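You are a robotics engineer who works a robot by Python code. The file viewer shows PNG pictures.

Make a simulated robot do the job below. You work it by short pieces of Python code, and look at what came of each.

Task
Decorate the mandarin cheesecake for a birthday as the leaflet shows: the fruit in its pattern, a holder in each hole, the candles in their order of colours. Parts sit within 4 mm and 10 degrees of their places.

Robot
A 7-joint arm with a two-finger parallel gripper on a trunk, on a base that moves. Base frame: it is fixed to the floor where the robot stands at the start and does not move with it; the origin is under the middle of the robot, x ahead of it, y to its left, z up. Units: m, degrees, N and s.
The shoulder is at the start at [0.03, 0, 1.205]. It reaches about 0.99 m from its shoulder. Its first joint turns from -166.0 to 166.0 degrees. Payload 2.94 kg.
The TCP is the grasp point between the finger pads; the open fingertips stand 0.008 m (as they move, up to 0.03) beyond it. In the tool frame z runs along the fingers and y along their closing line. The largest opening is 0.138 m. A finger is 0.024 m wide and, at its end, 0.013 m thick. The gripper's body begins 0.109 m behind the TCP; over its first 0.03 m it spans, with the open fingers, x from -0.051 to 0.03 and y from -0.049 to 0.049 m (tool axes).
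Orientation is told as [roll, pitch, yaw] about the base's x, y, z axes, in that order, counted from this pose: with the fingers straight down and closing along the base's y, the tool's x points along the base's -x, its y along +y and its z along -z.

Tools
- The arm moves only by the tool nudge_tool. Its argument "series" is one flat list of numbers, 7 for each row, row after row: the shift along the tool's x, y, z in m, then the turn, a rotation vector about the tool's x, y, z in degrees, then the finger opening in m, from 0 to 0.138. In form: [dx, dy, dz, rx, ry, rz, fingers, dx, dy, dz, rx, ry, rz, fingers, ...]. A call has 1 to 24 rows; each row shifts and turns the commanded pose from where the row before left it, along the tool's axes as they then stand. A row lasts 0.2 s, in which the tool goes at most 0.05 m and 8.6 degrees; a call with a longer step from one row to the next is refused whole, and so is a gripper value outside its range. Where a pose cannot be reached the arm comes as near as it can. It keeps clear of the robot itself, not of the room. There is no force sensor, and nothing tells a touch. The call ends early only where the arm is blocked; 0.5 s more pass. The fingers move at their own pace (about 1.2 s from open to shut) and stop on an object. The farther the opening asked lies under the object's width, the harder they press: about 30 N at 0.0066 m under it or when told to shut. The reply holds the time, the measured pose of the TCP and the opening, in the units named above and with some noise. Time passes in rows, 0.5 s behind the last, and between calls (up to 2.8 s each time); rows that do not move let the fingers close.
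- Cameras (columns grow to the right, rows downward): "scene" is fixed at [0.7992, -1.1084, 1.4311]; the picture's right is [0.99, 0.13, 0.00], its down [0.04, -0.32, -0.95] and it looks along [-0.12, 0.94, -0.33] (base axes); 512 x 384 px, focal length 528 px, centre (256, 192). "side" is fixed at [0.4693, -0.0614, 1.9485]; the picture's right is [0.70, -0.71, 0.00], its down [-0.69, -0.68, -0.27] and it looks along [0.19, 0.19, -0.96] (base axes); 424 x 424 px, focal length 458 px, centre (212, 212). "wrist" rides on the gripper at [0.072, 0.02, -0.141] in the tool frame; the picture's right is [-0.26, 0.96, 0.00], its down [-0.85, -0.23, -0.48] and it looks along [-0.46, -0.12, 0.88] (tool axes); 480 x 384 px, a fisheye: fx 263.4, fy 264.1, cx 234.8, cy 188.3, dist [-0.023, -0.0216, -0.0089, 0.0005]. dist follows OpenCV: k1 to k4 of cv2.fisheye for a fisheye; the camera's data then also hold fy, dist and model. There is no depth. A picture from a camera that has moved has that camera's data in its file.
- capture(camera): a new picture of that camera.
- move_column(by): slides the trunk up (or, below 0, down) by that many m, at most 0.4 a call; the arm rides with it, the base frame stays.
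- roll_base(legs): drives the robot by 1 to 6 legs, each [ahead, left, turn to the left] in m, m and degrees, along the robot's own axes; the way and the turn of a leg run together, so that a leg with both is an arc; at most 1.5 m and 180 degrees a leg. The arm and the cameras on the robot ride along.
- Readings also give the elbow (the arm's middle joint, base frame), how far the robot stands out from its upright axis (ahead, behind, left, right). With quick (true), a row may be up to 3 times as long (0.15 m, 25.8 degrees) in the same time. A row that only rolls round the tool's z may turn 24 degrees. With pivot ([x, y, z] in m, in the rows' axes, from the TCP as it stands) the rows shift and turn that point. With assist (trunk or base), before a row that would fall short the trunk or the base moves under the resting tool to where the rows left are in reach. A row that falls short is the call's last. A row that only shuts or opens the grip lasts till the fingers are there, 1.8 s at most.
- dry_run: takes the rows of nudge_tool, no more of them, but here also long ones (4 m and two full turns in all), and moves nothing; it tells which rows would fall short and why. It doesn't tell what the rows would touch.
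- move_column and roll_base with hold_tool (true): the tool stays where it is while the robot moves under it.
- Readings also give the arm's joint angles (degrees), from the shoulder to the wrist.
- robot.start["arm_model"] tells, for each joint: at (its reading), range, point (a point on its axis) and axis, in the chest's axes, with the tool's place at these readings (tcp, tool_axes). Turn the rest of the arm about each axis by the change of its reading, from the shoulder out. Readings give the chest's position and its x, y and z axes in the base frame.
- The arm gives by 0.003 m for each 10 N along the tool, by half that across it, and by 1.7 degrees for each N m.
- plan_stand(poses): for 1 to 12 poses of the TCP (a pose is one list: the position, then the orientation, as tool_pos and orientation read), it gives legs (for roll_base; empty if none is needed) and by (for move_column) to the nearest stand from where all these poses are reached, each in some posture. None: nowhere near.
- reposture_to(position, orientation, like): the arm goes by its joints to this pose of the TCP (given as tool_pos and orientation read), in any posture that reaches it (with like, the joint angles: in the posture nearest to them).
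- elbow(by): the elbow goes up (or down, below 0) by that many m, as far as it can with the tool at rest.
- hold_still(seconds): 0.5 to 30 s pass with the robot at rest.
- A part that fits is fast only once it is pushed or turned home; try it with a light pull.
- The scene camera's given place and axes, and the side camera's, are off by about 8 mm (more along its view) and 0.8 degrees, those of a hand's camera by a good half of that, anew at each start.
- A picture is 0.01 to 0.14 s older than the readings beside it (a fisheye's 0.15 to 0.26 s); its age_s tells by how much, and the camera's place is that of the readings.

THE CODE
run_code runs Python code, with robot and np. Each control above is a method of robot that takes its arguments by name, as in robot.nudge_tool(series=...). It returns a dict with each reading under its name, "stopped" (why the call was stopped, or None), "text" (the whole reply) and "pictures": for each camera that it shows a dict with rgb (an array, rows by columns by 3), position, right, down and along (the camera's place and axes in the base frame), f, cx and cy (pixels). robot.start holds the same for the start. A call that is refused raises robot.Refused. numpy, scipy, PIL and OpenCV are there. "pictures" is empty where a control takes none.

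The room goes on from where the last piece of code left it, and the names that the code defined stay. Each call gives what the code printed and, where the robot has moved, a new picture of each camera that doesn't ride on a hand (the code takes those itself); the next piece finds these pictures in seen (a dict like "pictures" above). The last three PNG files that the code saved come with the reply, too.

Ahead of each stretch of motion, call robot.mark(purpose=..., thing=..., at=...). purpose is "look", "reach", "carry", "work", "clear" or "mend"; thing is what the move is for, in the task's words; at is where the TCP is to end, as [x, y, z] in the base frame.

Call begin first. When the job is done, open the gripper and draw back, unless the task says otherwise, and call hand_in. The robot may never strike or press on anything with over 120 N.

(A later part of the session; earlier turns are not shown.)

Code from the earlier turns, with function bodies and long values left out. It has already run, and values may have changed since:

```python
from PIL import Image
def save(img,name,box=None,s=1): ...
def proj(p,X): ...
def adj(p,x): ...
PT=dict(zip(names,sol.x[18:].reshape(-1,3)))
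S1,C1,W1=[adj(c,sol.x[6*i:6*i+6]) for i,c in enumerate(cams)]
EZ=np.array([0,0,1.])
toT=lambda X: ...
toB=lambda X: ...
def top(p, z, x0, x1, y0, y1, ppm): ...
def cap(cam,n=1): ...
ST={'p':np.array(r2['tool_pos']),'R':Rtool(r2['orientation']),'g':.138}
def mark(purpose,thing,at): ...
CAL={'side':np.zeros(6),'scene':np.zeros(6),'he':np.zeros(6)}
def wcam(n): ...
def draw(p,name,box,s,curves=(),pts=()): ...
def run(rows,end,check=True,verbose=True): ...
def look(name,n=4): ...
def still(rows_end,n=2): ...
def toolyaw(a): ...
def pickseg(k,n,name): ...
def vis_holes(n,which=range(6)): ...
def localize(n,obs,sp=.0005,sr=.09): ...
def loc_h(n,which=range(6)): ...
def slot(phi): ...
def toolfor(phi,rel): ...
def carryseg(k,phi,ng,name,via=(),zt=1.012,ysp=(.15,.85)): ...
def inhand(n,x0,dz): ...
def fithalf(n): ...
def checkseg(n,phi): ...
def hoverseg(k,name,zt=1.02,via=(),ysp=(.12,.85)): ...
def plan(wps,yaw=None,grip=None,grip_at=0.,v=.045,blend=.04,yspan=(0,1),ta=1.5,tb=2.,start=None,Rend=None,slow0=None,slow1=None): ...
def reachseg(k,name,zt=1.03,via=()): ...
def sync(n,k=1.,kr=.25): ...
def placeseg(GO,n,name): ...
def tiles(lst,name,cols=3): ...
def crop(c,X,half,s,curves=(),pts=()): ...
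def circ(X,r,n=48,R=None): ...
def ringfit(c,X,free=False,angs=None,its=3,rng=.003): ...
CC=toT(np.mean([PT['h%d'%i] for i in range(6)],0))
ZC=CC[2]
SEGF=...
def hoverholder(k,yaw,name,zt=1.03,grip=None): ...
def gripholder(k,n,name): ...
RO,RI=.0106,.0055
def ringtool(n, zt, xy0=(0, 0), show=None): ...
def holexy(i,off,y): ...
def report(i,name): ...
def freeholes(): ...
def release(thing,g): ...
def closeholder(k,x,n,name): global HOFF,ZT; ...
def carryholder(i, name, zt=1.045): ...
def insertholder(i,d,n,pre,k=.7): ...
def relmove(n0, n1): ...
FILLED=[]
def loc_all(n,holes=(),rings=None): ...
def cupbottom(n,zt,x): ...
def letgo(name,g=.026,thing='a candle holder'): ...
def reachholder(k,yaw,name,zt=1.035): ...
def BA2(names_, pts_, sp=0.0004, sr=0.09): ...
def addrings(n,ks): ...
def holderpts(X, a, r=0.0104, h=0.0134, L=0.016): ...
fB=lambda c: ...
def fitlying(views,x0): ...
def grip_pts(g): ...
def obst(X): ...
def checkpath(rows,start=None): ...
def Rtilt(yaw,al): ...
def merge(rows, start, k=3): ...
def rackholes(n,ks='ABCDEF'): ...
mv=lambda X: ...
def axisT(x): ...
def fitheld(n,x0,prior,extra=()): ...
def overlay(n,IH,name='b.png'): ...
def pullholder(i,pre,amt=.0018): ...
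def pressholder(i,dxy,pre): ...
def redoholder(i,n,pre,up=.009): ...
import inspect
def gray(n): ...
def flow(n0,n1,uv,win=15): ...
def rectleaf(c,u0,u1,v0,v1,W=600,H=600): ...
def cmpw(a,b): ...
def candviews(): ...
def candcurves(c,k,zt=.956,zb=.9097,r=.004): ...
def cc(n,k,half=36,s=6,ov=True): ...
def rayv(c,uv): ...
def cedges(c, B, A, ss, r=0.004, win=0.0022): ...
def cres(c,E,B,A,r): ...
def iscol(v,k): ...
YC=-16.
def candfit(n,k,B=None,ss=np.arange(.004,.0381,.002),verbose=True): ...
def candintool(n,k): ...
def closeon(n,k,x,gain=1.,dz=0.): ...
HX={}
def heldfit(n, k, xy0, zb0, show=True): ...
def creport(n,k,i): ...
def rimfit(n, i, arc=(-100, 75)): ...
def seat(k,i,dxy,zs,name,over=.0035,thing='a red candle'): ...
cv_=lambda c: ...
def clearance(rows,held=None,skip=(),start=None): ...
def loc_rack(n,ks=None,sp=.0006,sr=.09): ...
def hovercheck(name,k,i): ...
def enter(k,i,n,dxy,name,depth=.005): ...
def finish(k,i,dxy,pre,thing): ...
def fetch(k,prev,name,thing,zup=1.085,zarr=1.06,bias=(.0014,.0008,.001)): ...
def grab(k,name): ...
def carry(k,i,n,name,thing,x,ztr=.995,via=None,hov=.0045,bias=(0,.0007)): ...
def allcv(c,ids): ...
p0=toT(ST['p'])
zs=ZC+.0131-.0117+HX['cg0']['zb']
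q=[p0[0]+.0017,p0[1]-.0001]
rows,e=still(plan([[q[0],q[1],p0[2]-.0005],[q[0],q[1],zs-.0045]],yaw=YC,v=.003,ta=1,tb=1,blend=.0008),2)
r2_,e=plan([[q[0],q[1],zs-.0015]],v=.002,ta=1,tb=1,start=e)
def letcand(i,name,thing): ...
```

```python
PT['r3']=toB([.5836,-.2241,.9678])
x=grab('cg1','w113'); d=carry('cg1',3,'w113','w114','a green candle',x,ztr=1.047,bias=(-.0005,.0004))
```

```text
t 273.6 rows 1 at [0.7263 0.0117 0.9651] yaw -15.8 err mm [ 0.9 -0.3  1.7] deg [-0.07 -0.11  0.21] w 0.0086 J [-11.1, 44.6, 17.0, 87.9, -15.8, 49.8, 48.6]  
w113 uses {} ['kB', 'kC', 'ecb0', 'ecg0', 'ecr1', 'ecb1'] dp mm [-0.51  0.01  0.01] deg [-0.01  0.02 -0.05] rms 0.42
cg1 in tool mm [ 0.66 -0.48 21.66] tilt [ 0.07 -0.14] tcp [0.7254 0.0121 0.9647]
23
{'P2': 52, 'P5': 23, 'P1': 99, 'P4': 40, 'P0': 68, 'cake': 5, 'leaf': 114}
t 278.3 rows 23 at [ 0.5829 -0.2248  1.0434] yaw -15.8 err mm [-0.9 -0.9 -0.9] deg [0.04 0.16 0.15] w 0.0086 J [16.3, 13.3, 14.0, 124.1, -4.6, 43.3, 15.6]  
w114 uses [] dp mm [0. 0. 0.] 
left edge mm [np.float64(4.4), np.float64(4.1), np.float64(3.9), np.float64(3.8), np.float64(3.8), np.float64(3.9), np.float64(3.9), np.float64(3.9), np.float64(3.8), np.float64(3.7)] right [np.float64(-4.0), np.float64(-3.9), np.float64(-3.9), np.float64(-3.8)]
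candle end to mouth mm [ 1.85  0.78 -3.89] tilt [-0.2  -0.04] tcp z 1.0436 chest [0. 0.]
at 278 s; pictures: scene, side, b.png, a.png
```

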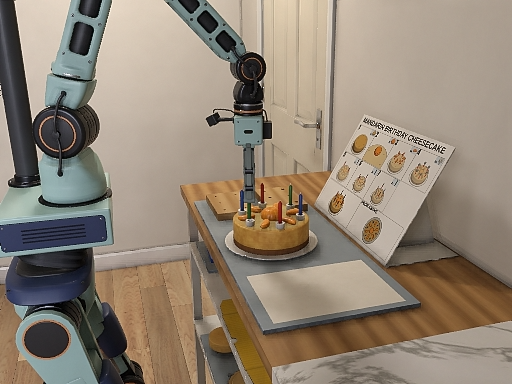

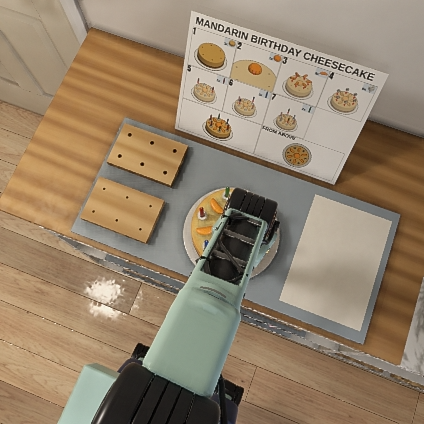

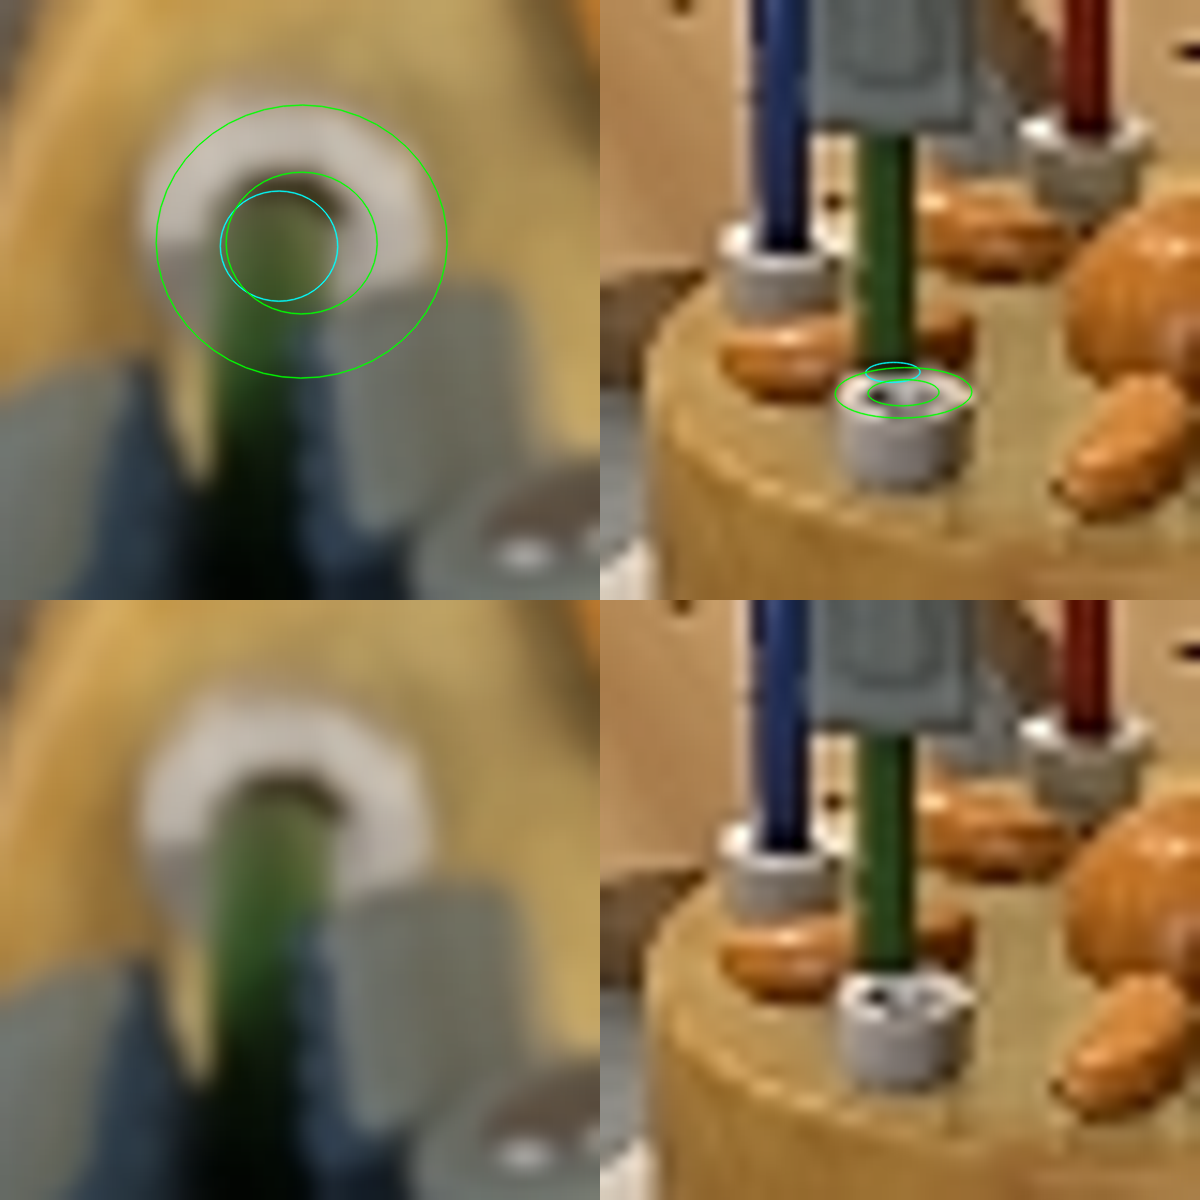

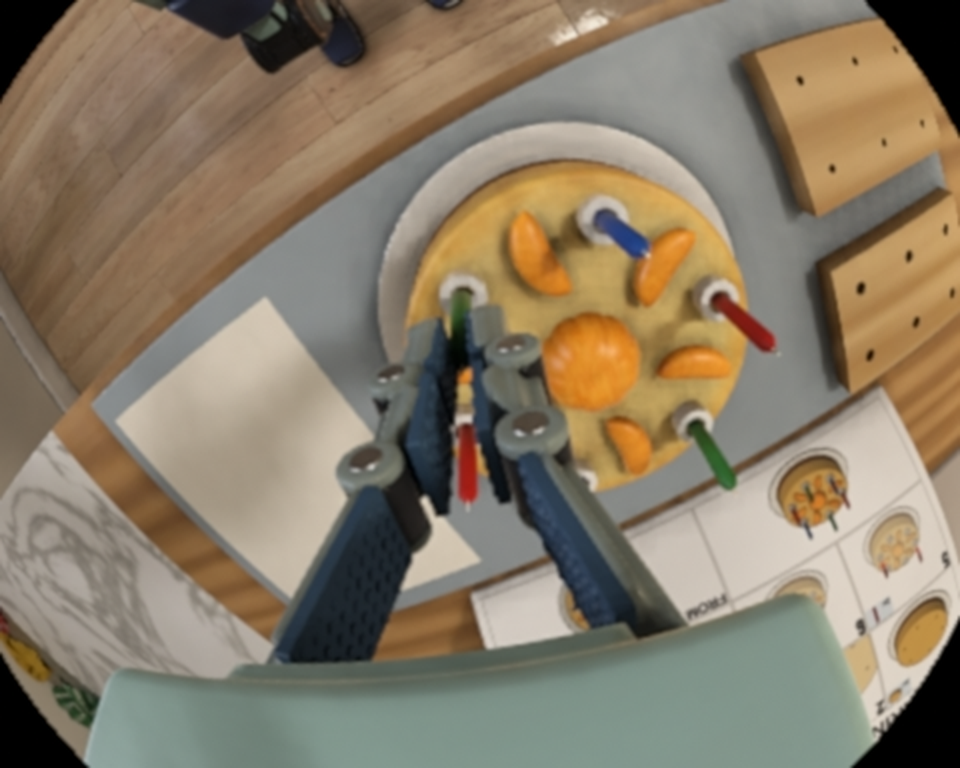

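```python
d=enter('cg1',3,'w114',[.0012,.0002],'w115a',depth=.005)
```

```text
t 279.6 rows 6 at [ 0.5859 -0.224   1.0349] yaw -15.9 err mm [ 1.  -0.3 -0.4] deg [0.06 0.13 0.14] w 0.0086 J [15.9, 14.7, 13.9, 124.0, -5.1, 42.0, 16.3]  
w115a uses [] dp mm [0. 0. 0.] 
candle end to mouth mm [-0.92 -0.43  4.79] tilt [-0.19  0.02] tcp z 1.0350 chest [0. 0.]
at 280 s; pictures: scene, side, b.png, a.png
```

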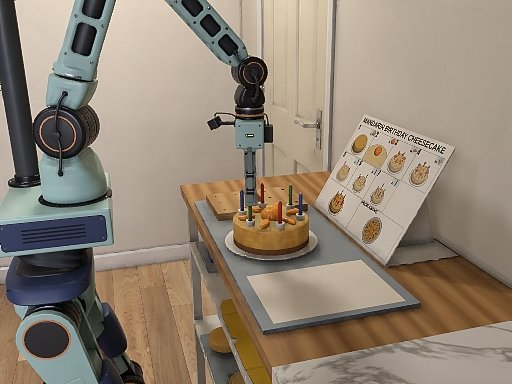

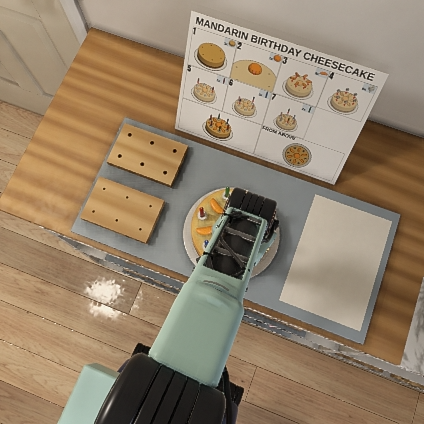

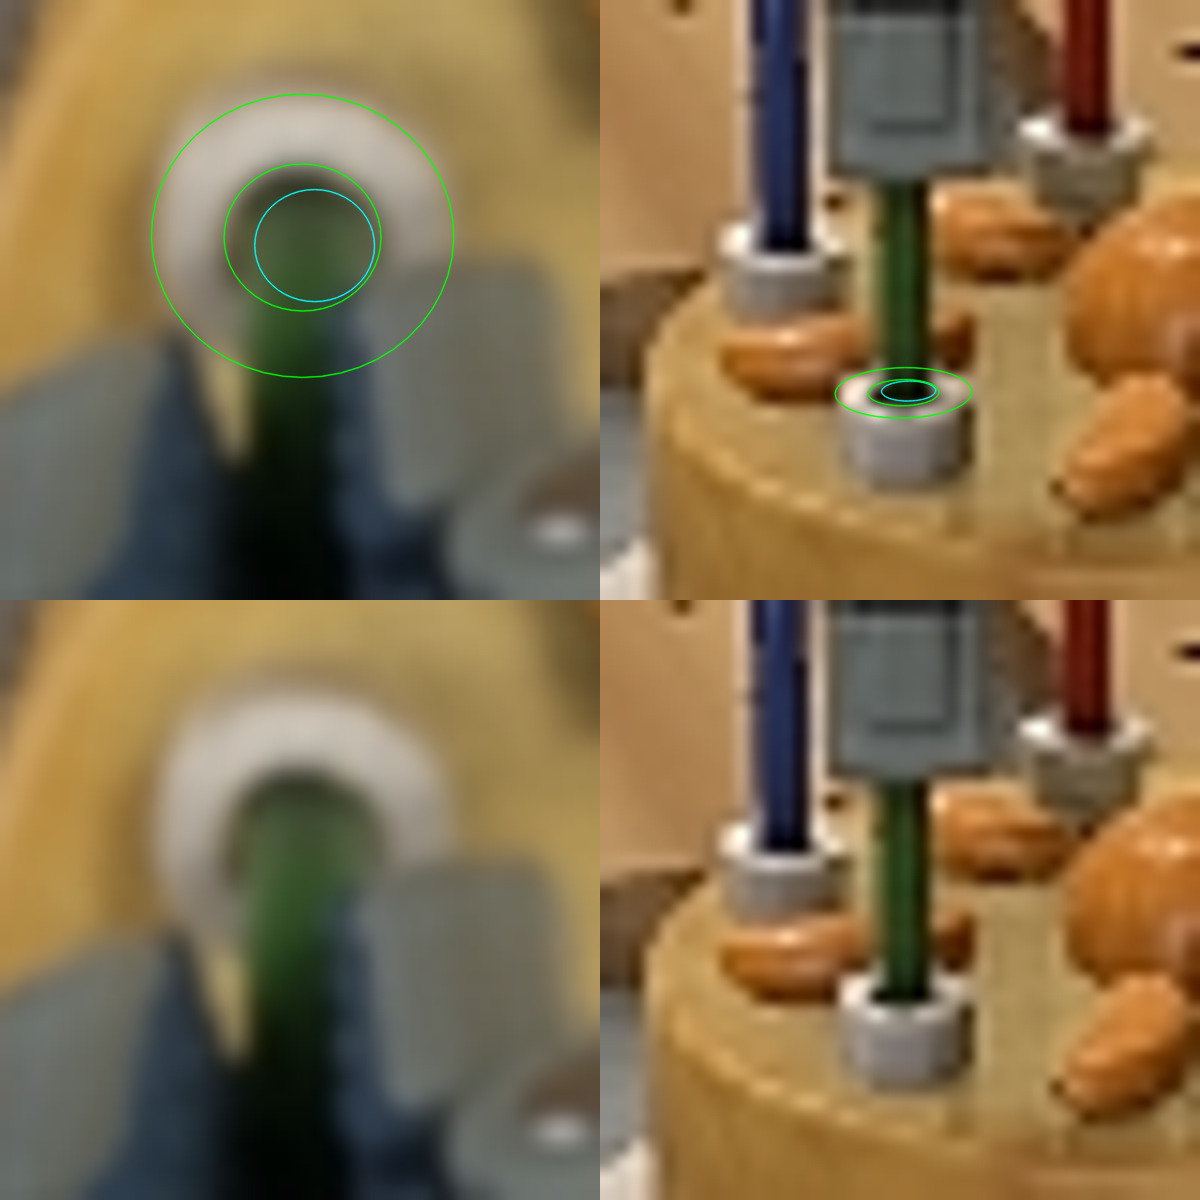

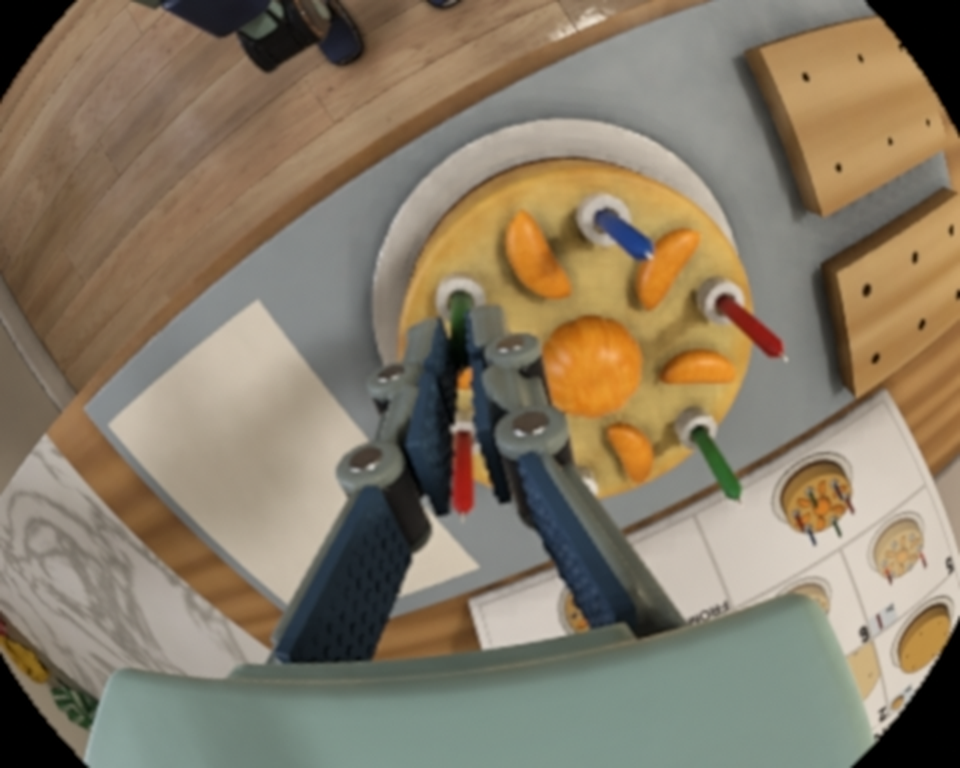

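```python
finish('cg1',3,[-.0003,-.0002],'w115','a green candle')
```

```text
t 281.7 rows 10 at [ 0.5861 -0.2248  1.0287] yaw -15.9 err mm [ 1.4 -1.   1.9] deg [-0.11 -0.02  0.13] w 0.0086 J [15.6, 15.4, 13.6, 124.4, -5.7, 40.7, 16.8]  
w115b uses [] dp mm [0. 0. 0.] 
candle end to mouth mm [-1.24 -0.1  10.93] tilt [-0.01 -0.15] tcp z 1.0288 chest [-0.0003 -0.0003]
t 282.3 rows 1 at [ 0.5851 -0.2241  1.0258] yaw -15.9 err mm [ 0.4 -0.2 -1.1] deg [-0.18  0.05  0.13] w 0.0254 J [15.5, 15.5, 13.5, 124.8, -5.8, 40.3, 16.9]  
w115c uses [] dp mm [0. 0. 0.]
at 282 s; pictures: scene, side, b.png, a.png
```

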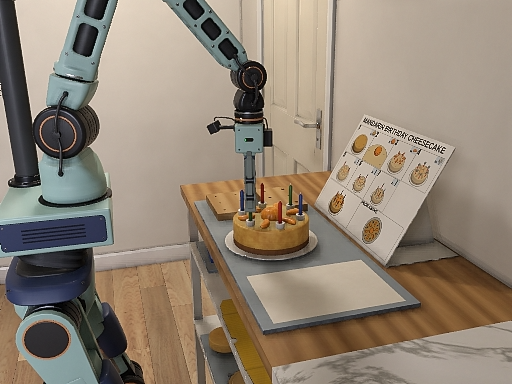

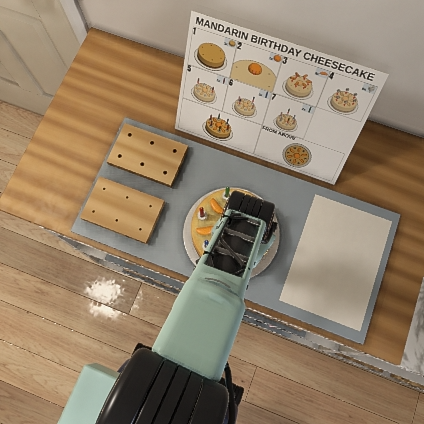

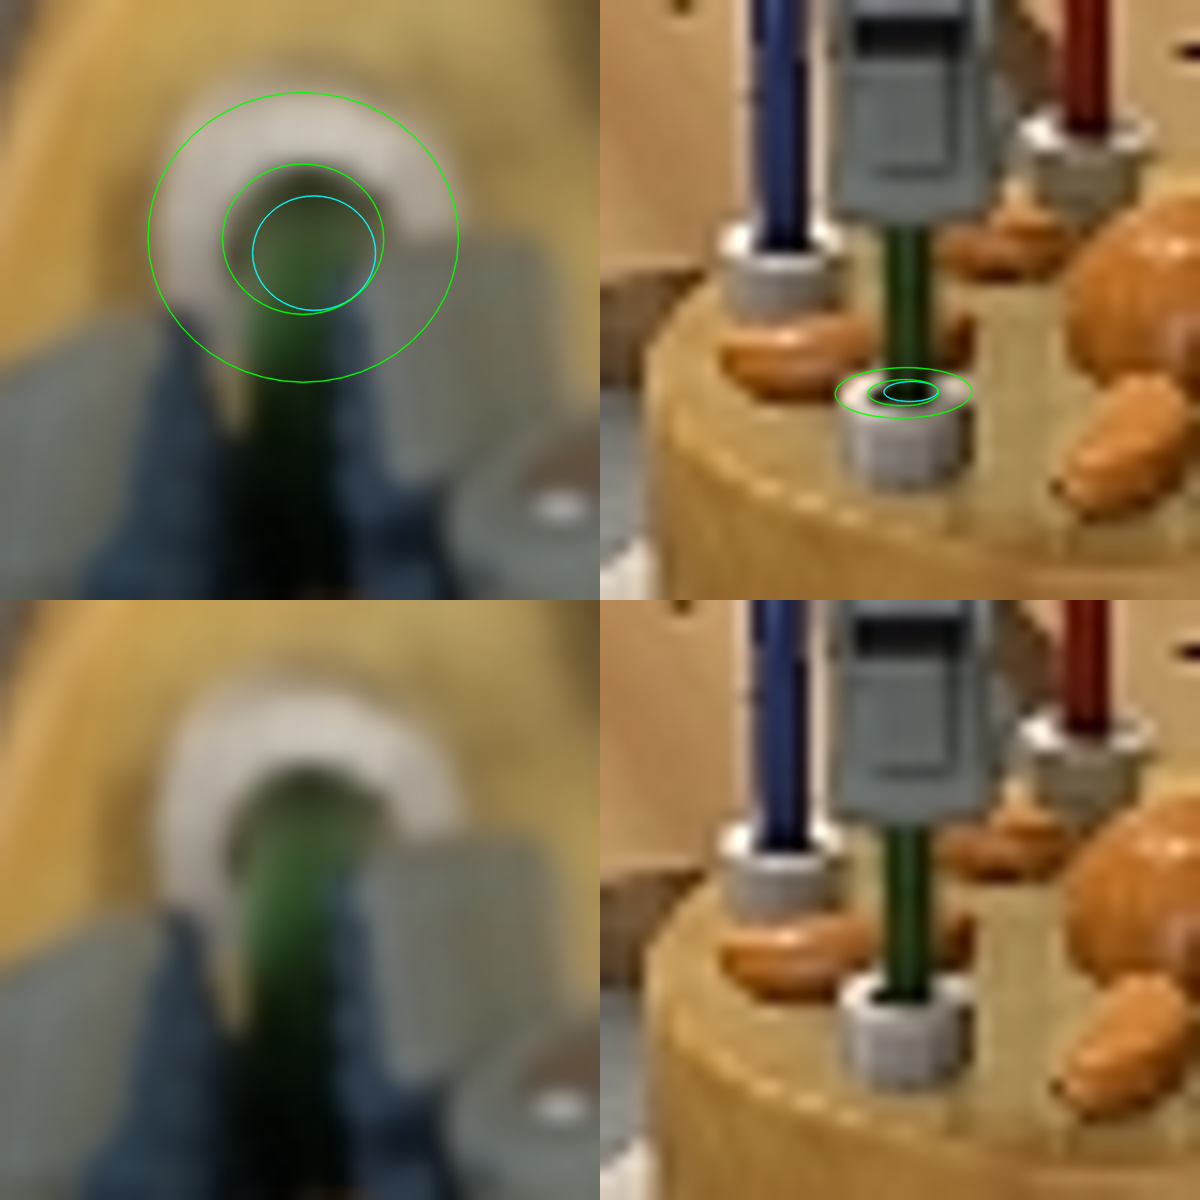

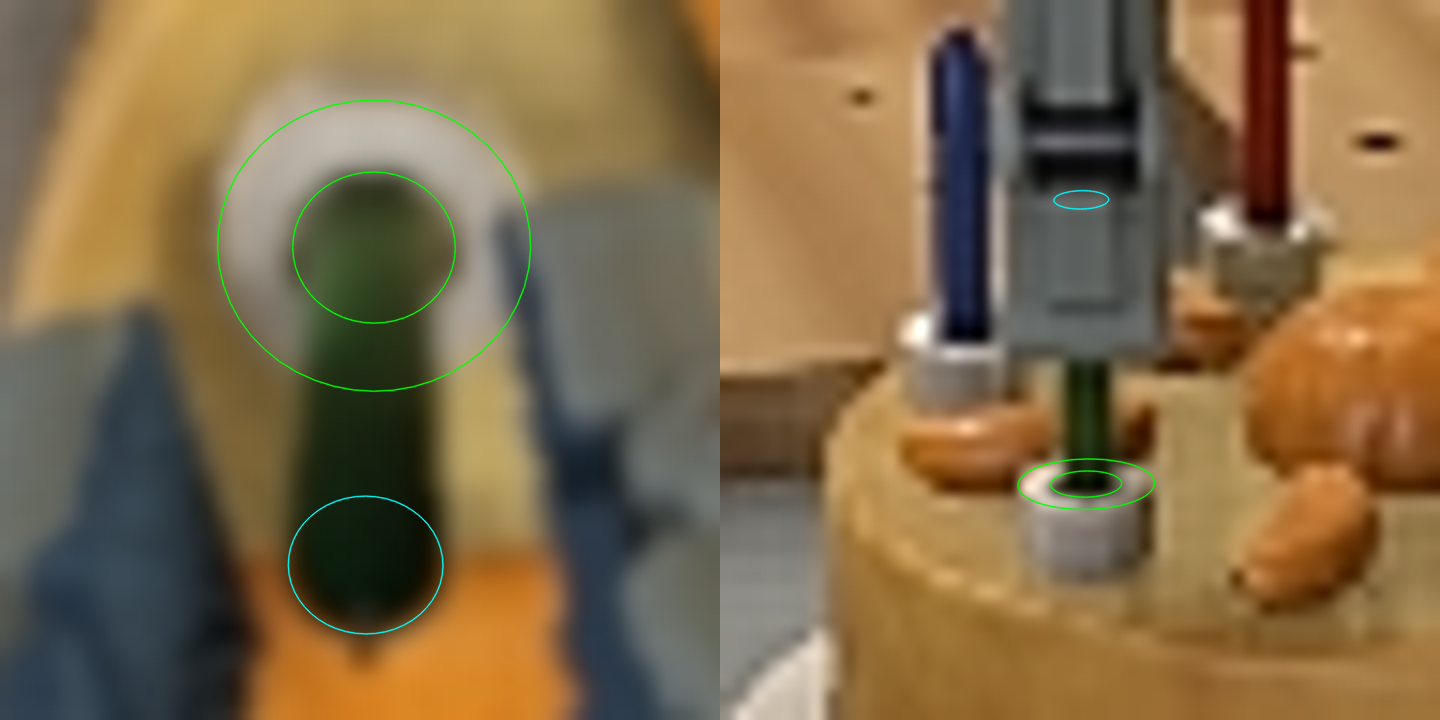

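```python
sync('w115c',.4,.3); p0=toT(ST['p']); end=[.62,-.37,1.17]
rows,e=plan([[p0[0],p0[1],1.125],end],yaw=YC,grip=.09,grip_at=.4,v=.04,blend=[(.05,.06)],ta=1.5,tb=2.5,slow0=(.012,.014))
print(len(rows)); o=clearance(rows); assert min(min(v) for v in o.values())>.005
mark('clear','the cheesecake',end); run(*still((rows,e),2)); look('w116',10); loc_rack('w116')
c=wcam('w116'); save(c['rgb'],'a.png',None,2)
Cn=adj(cap('scene',12),CAL['scene']); Sn=adj(cap('side',12),CAL['side'])
Image.fromarray(draw(Cn,None,(222,176,322,262),13,allcv(Cn,FILLED))).save('b.png')
Image.fromarray(draw(Sn,None,(176,178,290,290),10,allcv(Sn,FILLED))).save('c.png')
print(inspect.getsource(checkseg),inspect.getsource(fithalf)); print(SEGF)
```

```text
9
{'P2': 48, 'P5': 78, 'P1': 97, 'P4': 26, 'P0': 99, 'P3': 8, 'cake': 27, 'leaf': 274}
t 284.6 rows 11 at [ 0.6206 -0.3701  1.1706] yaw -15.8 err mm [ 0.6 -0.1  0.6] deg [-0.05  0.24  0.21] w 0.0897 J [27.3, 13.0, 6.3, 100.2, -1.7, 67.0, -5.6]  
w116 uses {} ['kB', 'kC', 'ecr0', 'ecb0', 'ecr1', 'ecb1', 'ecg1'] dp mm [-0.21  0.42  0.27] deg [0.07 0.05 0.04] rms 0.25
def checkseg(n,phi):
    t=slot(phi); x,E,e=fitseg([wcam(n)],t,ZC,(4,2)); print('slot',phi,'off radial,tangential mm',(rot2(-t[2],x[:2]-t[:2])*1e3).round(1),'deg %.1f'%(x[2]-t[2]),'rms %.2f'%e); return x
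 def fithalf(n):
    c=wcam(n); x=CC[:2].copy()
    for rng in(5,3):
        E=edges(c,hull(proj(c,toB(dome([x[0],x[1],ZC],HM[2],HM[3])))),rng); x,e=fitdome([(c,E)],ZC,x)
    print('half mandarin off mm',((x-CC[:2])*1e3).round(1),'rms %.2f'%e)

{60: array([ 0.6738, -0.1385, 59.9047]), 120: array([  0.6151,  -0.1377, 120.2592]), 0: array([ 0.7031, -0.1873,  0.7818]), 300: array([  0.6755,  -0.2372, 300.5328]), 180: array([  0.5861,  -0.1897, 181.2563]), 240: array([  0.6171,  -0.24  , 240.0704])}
at 285 s; pictures: scene, side, a.png, b.png, c.png
```

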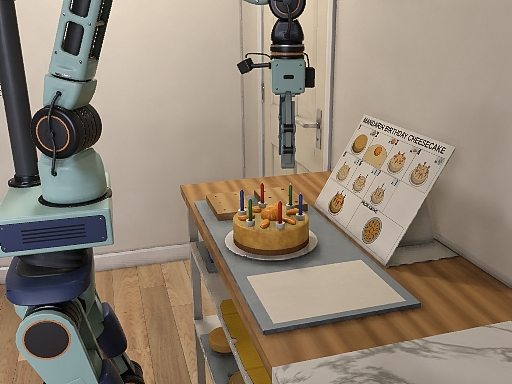

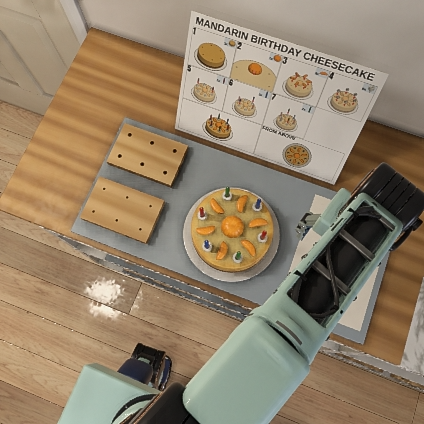

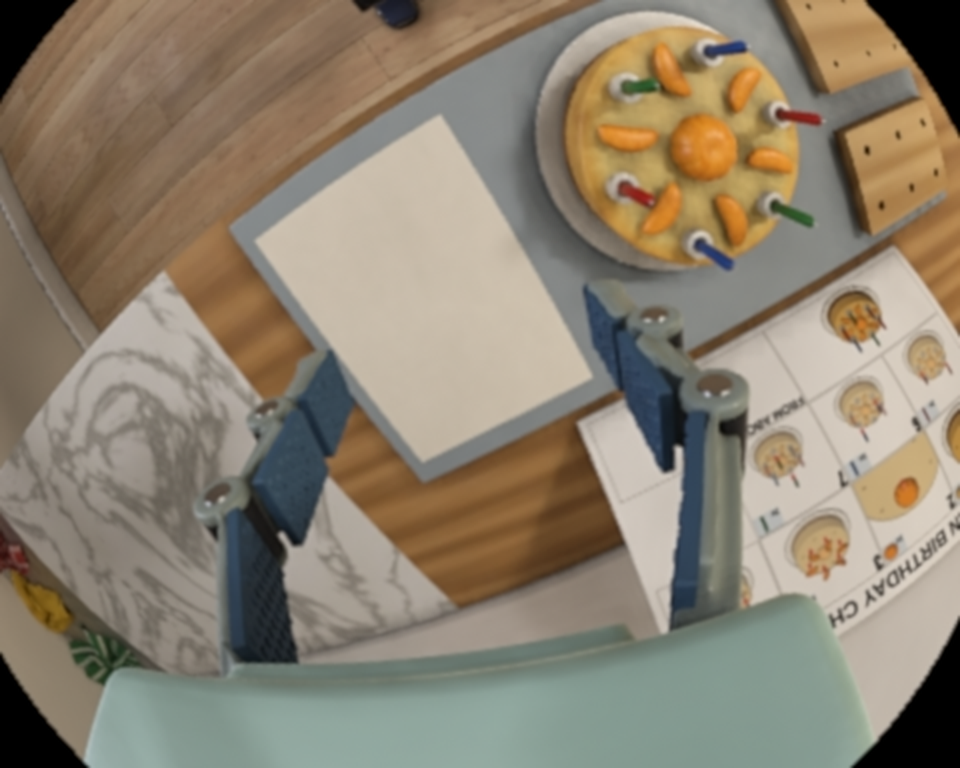

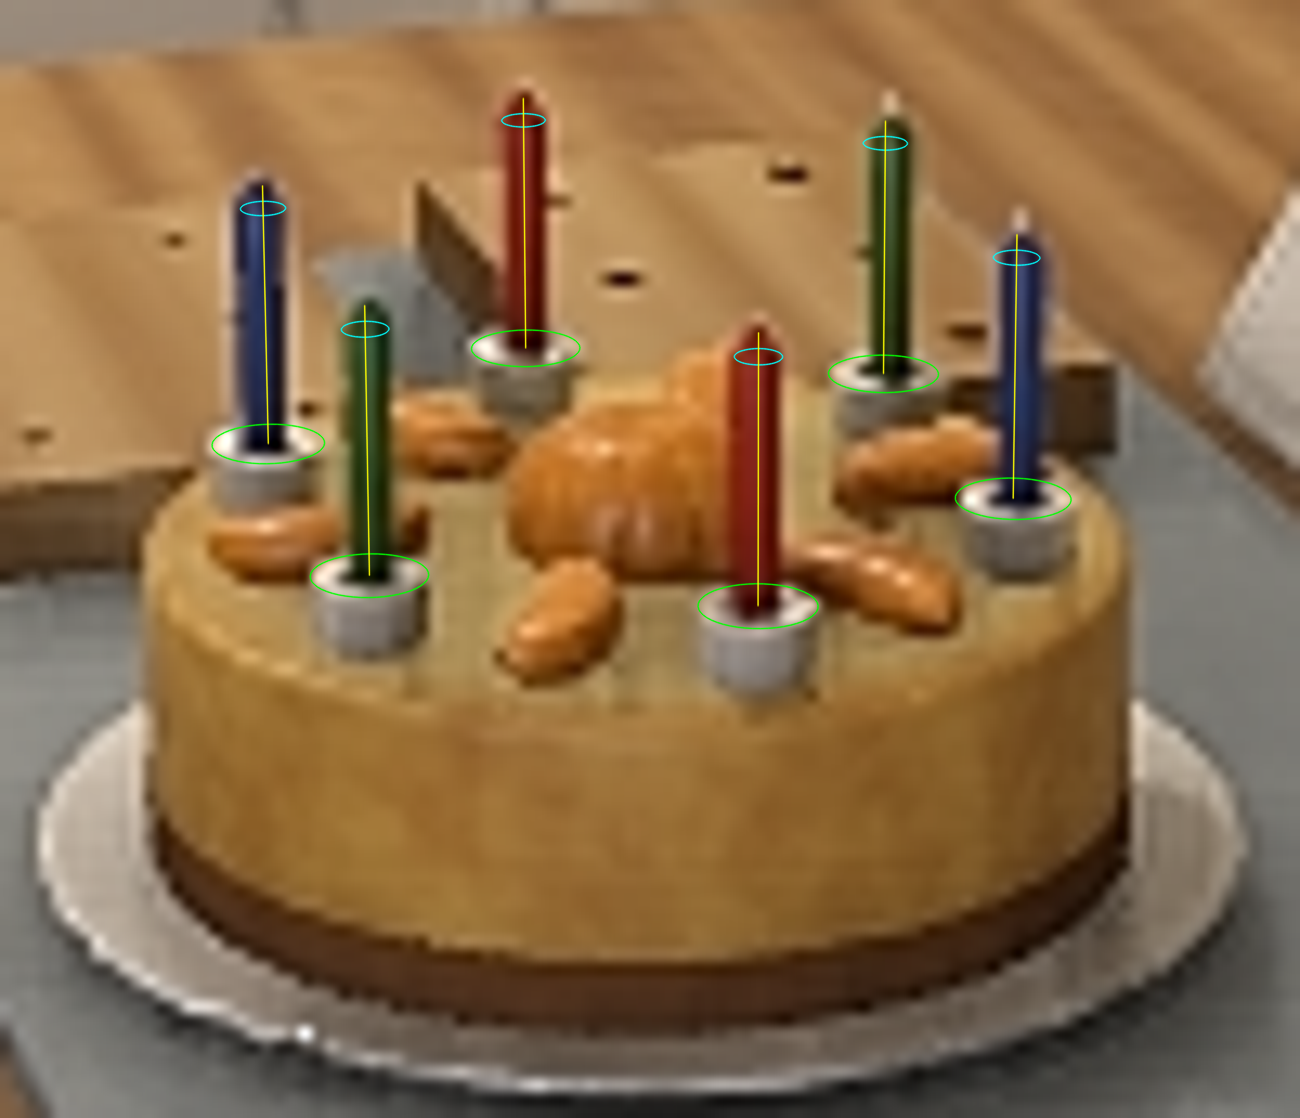

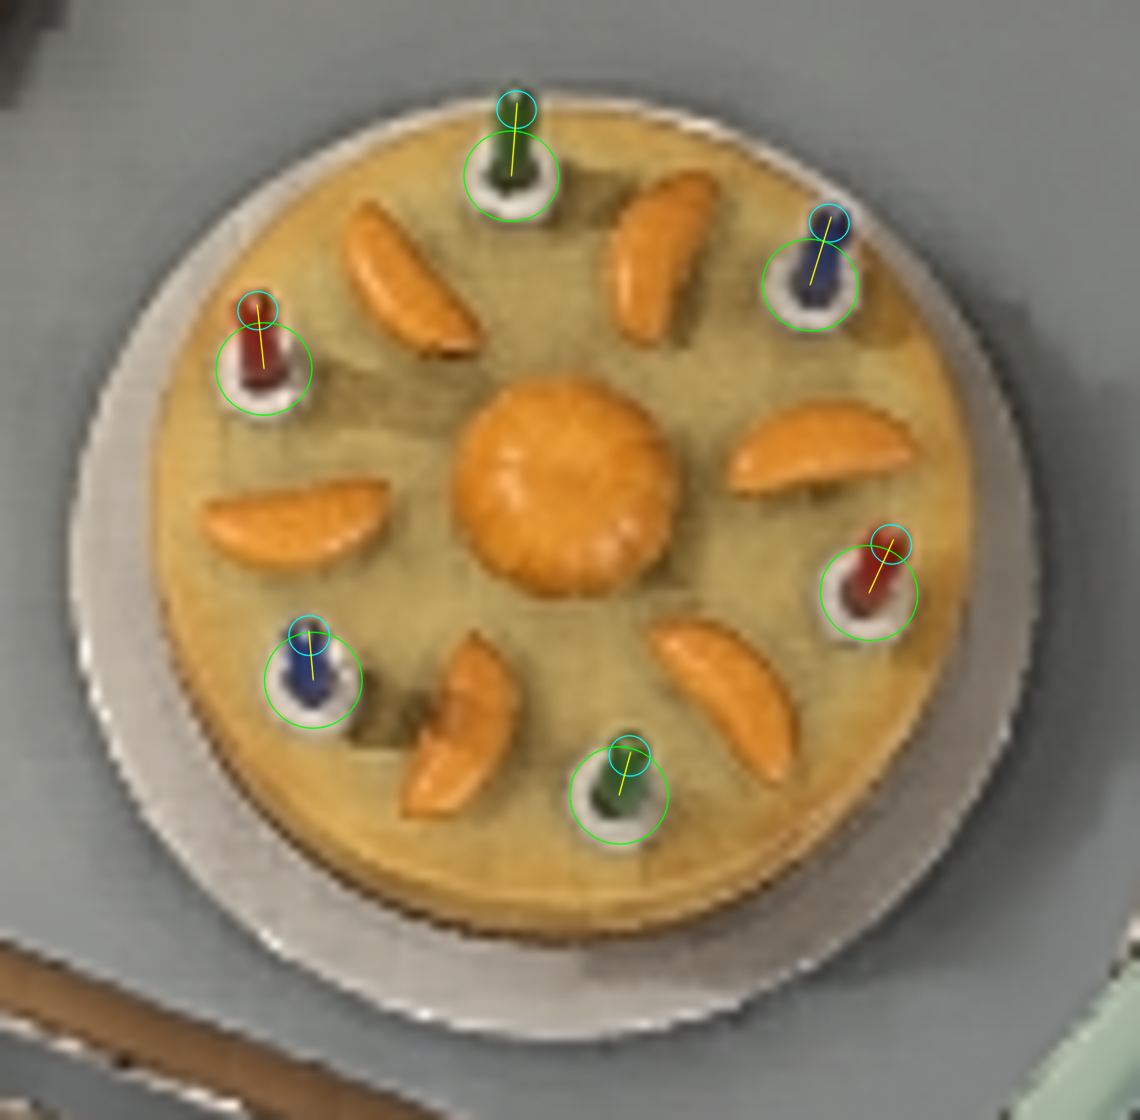

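```python
for phi in (0,60,120,180,240,300):
    try: checkseg('w116',phi)
    except Exception as e: print(phi,e)
fithalf('w116')
a=top(Sn,ZC+.01,CC[0]-.12,CC[0]+.12,CC[1]-.12,CC[1]+.12,2500); a=np.clip(np.asarray(a[0] if isinstance(a,tuple) else a),0,255).astype(np.uint8)
b=rectleaf(wcam('w111c'),.635,.835,.705,.985,600,600); c2=rectleaf(wcam('w99a'),.635,.835,.705,.985,600,600)
tiles([a,b,c2],'a.png',3)
# has anything else moved since the start?
Image.fromarray(np.concatenate([draw(S1,None,(50,0,424,360),2),draw(Sn,None,(50,0,424,360),2)],1)).save('b.png')
c=wcam('w116'); Image.fromarray(draw(c,None,(262,0,422,145),7,allcv(c,FILLED))).save('c.png')
```

```text
slot 0 off radial,tangential mm [-0.2 -0.4] deg 0.8 rms 0.27
slot 60 off radial,tangential mm [ 0.2 -0.7] deg -1.0 rms 0.56
slot 120 off radial,tangential mm [0.6 0.4] deg -0.1 rms 0.32
slot 180 off radial,tangential mm [1.3 0.6] deg 0.1 rms 0.38
slot 240 off radial,tangential mm [0.8 0.7] deg 0.4 rms 0.37
slot 300 off radial,tangential mm [0.2 0.3] deg 0.0 rms 0.33
half mandarin off mm [0.9 0.1] rms 0.25
at 285 s; pictures: a.png, b.png, c.png
```

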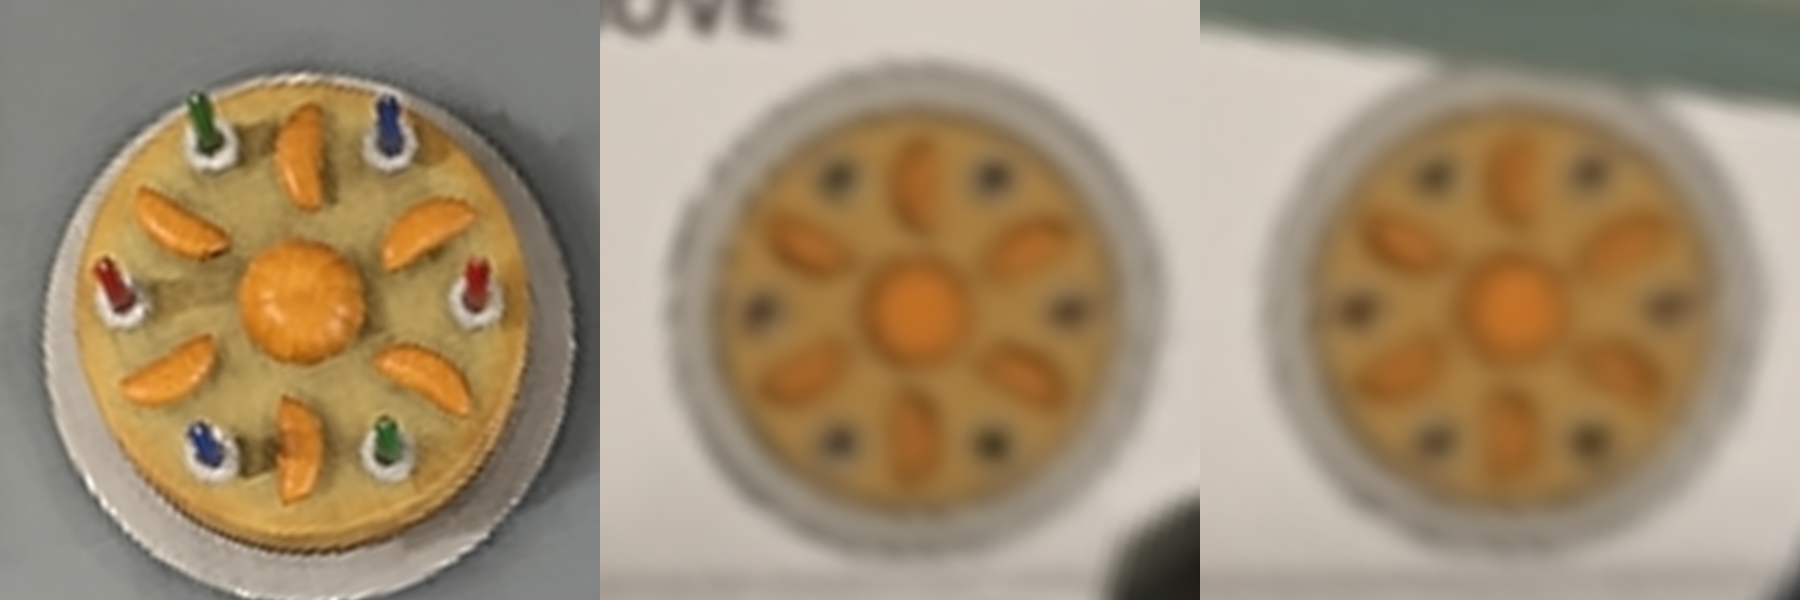

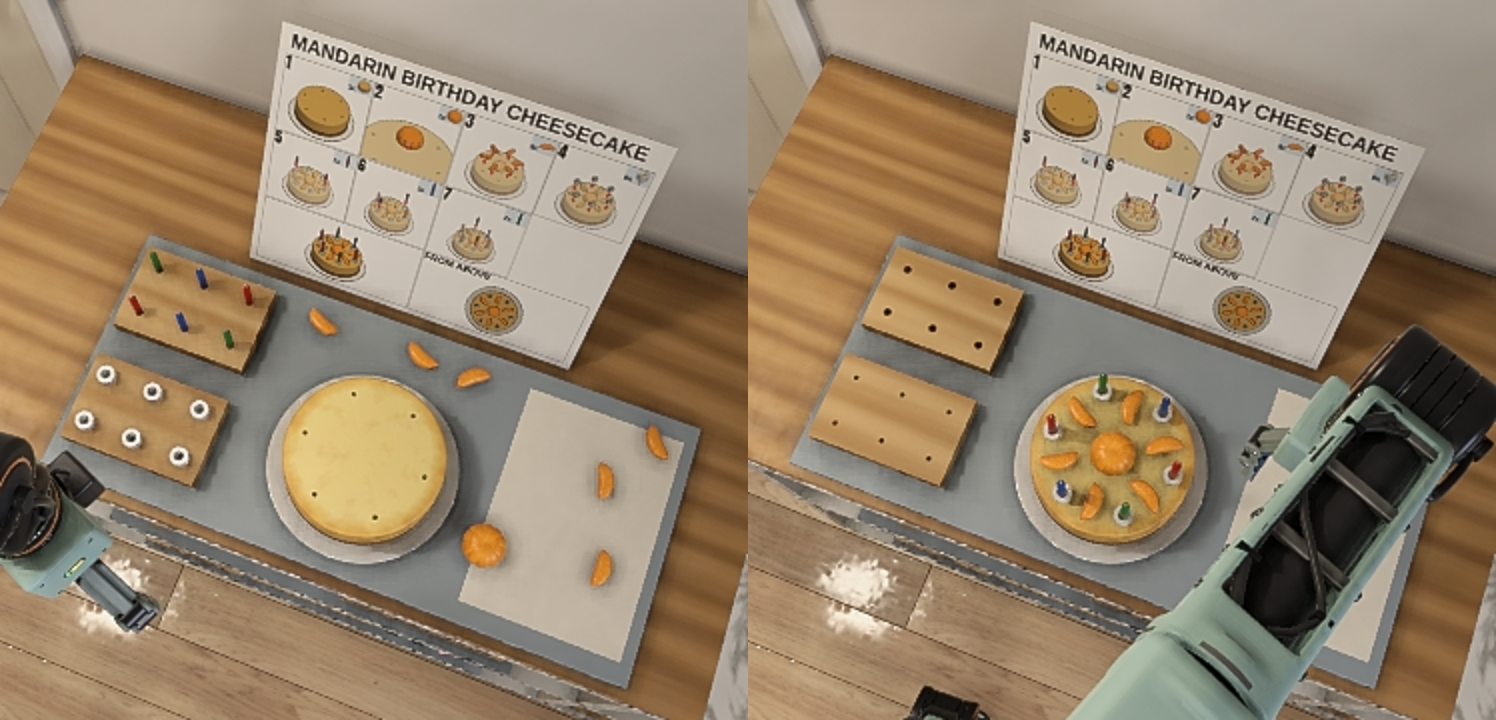

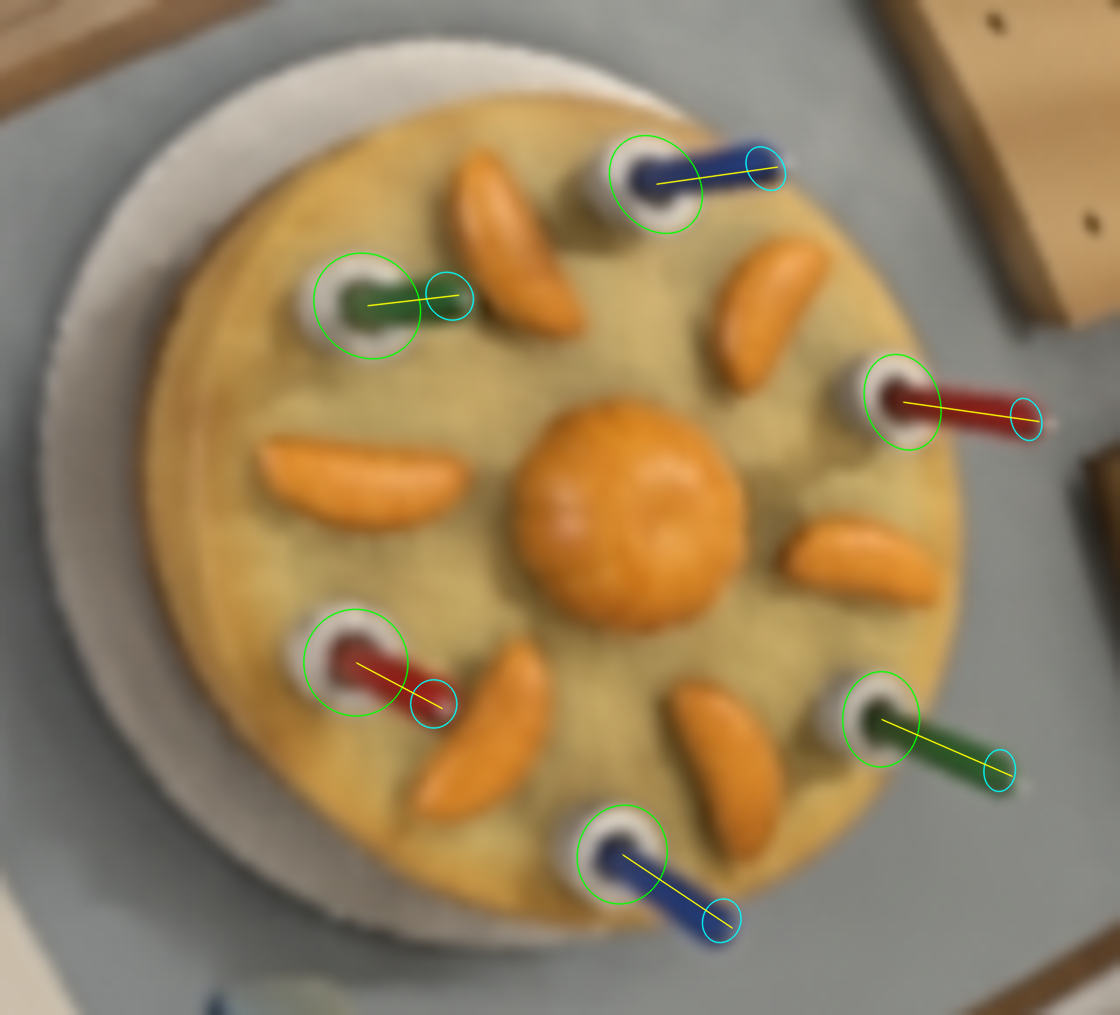

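Request:
hand_in()

```text
Handed in.
```

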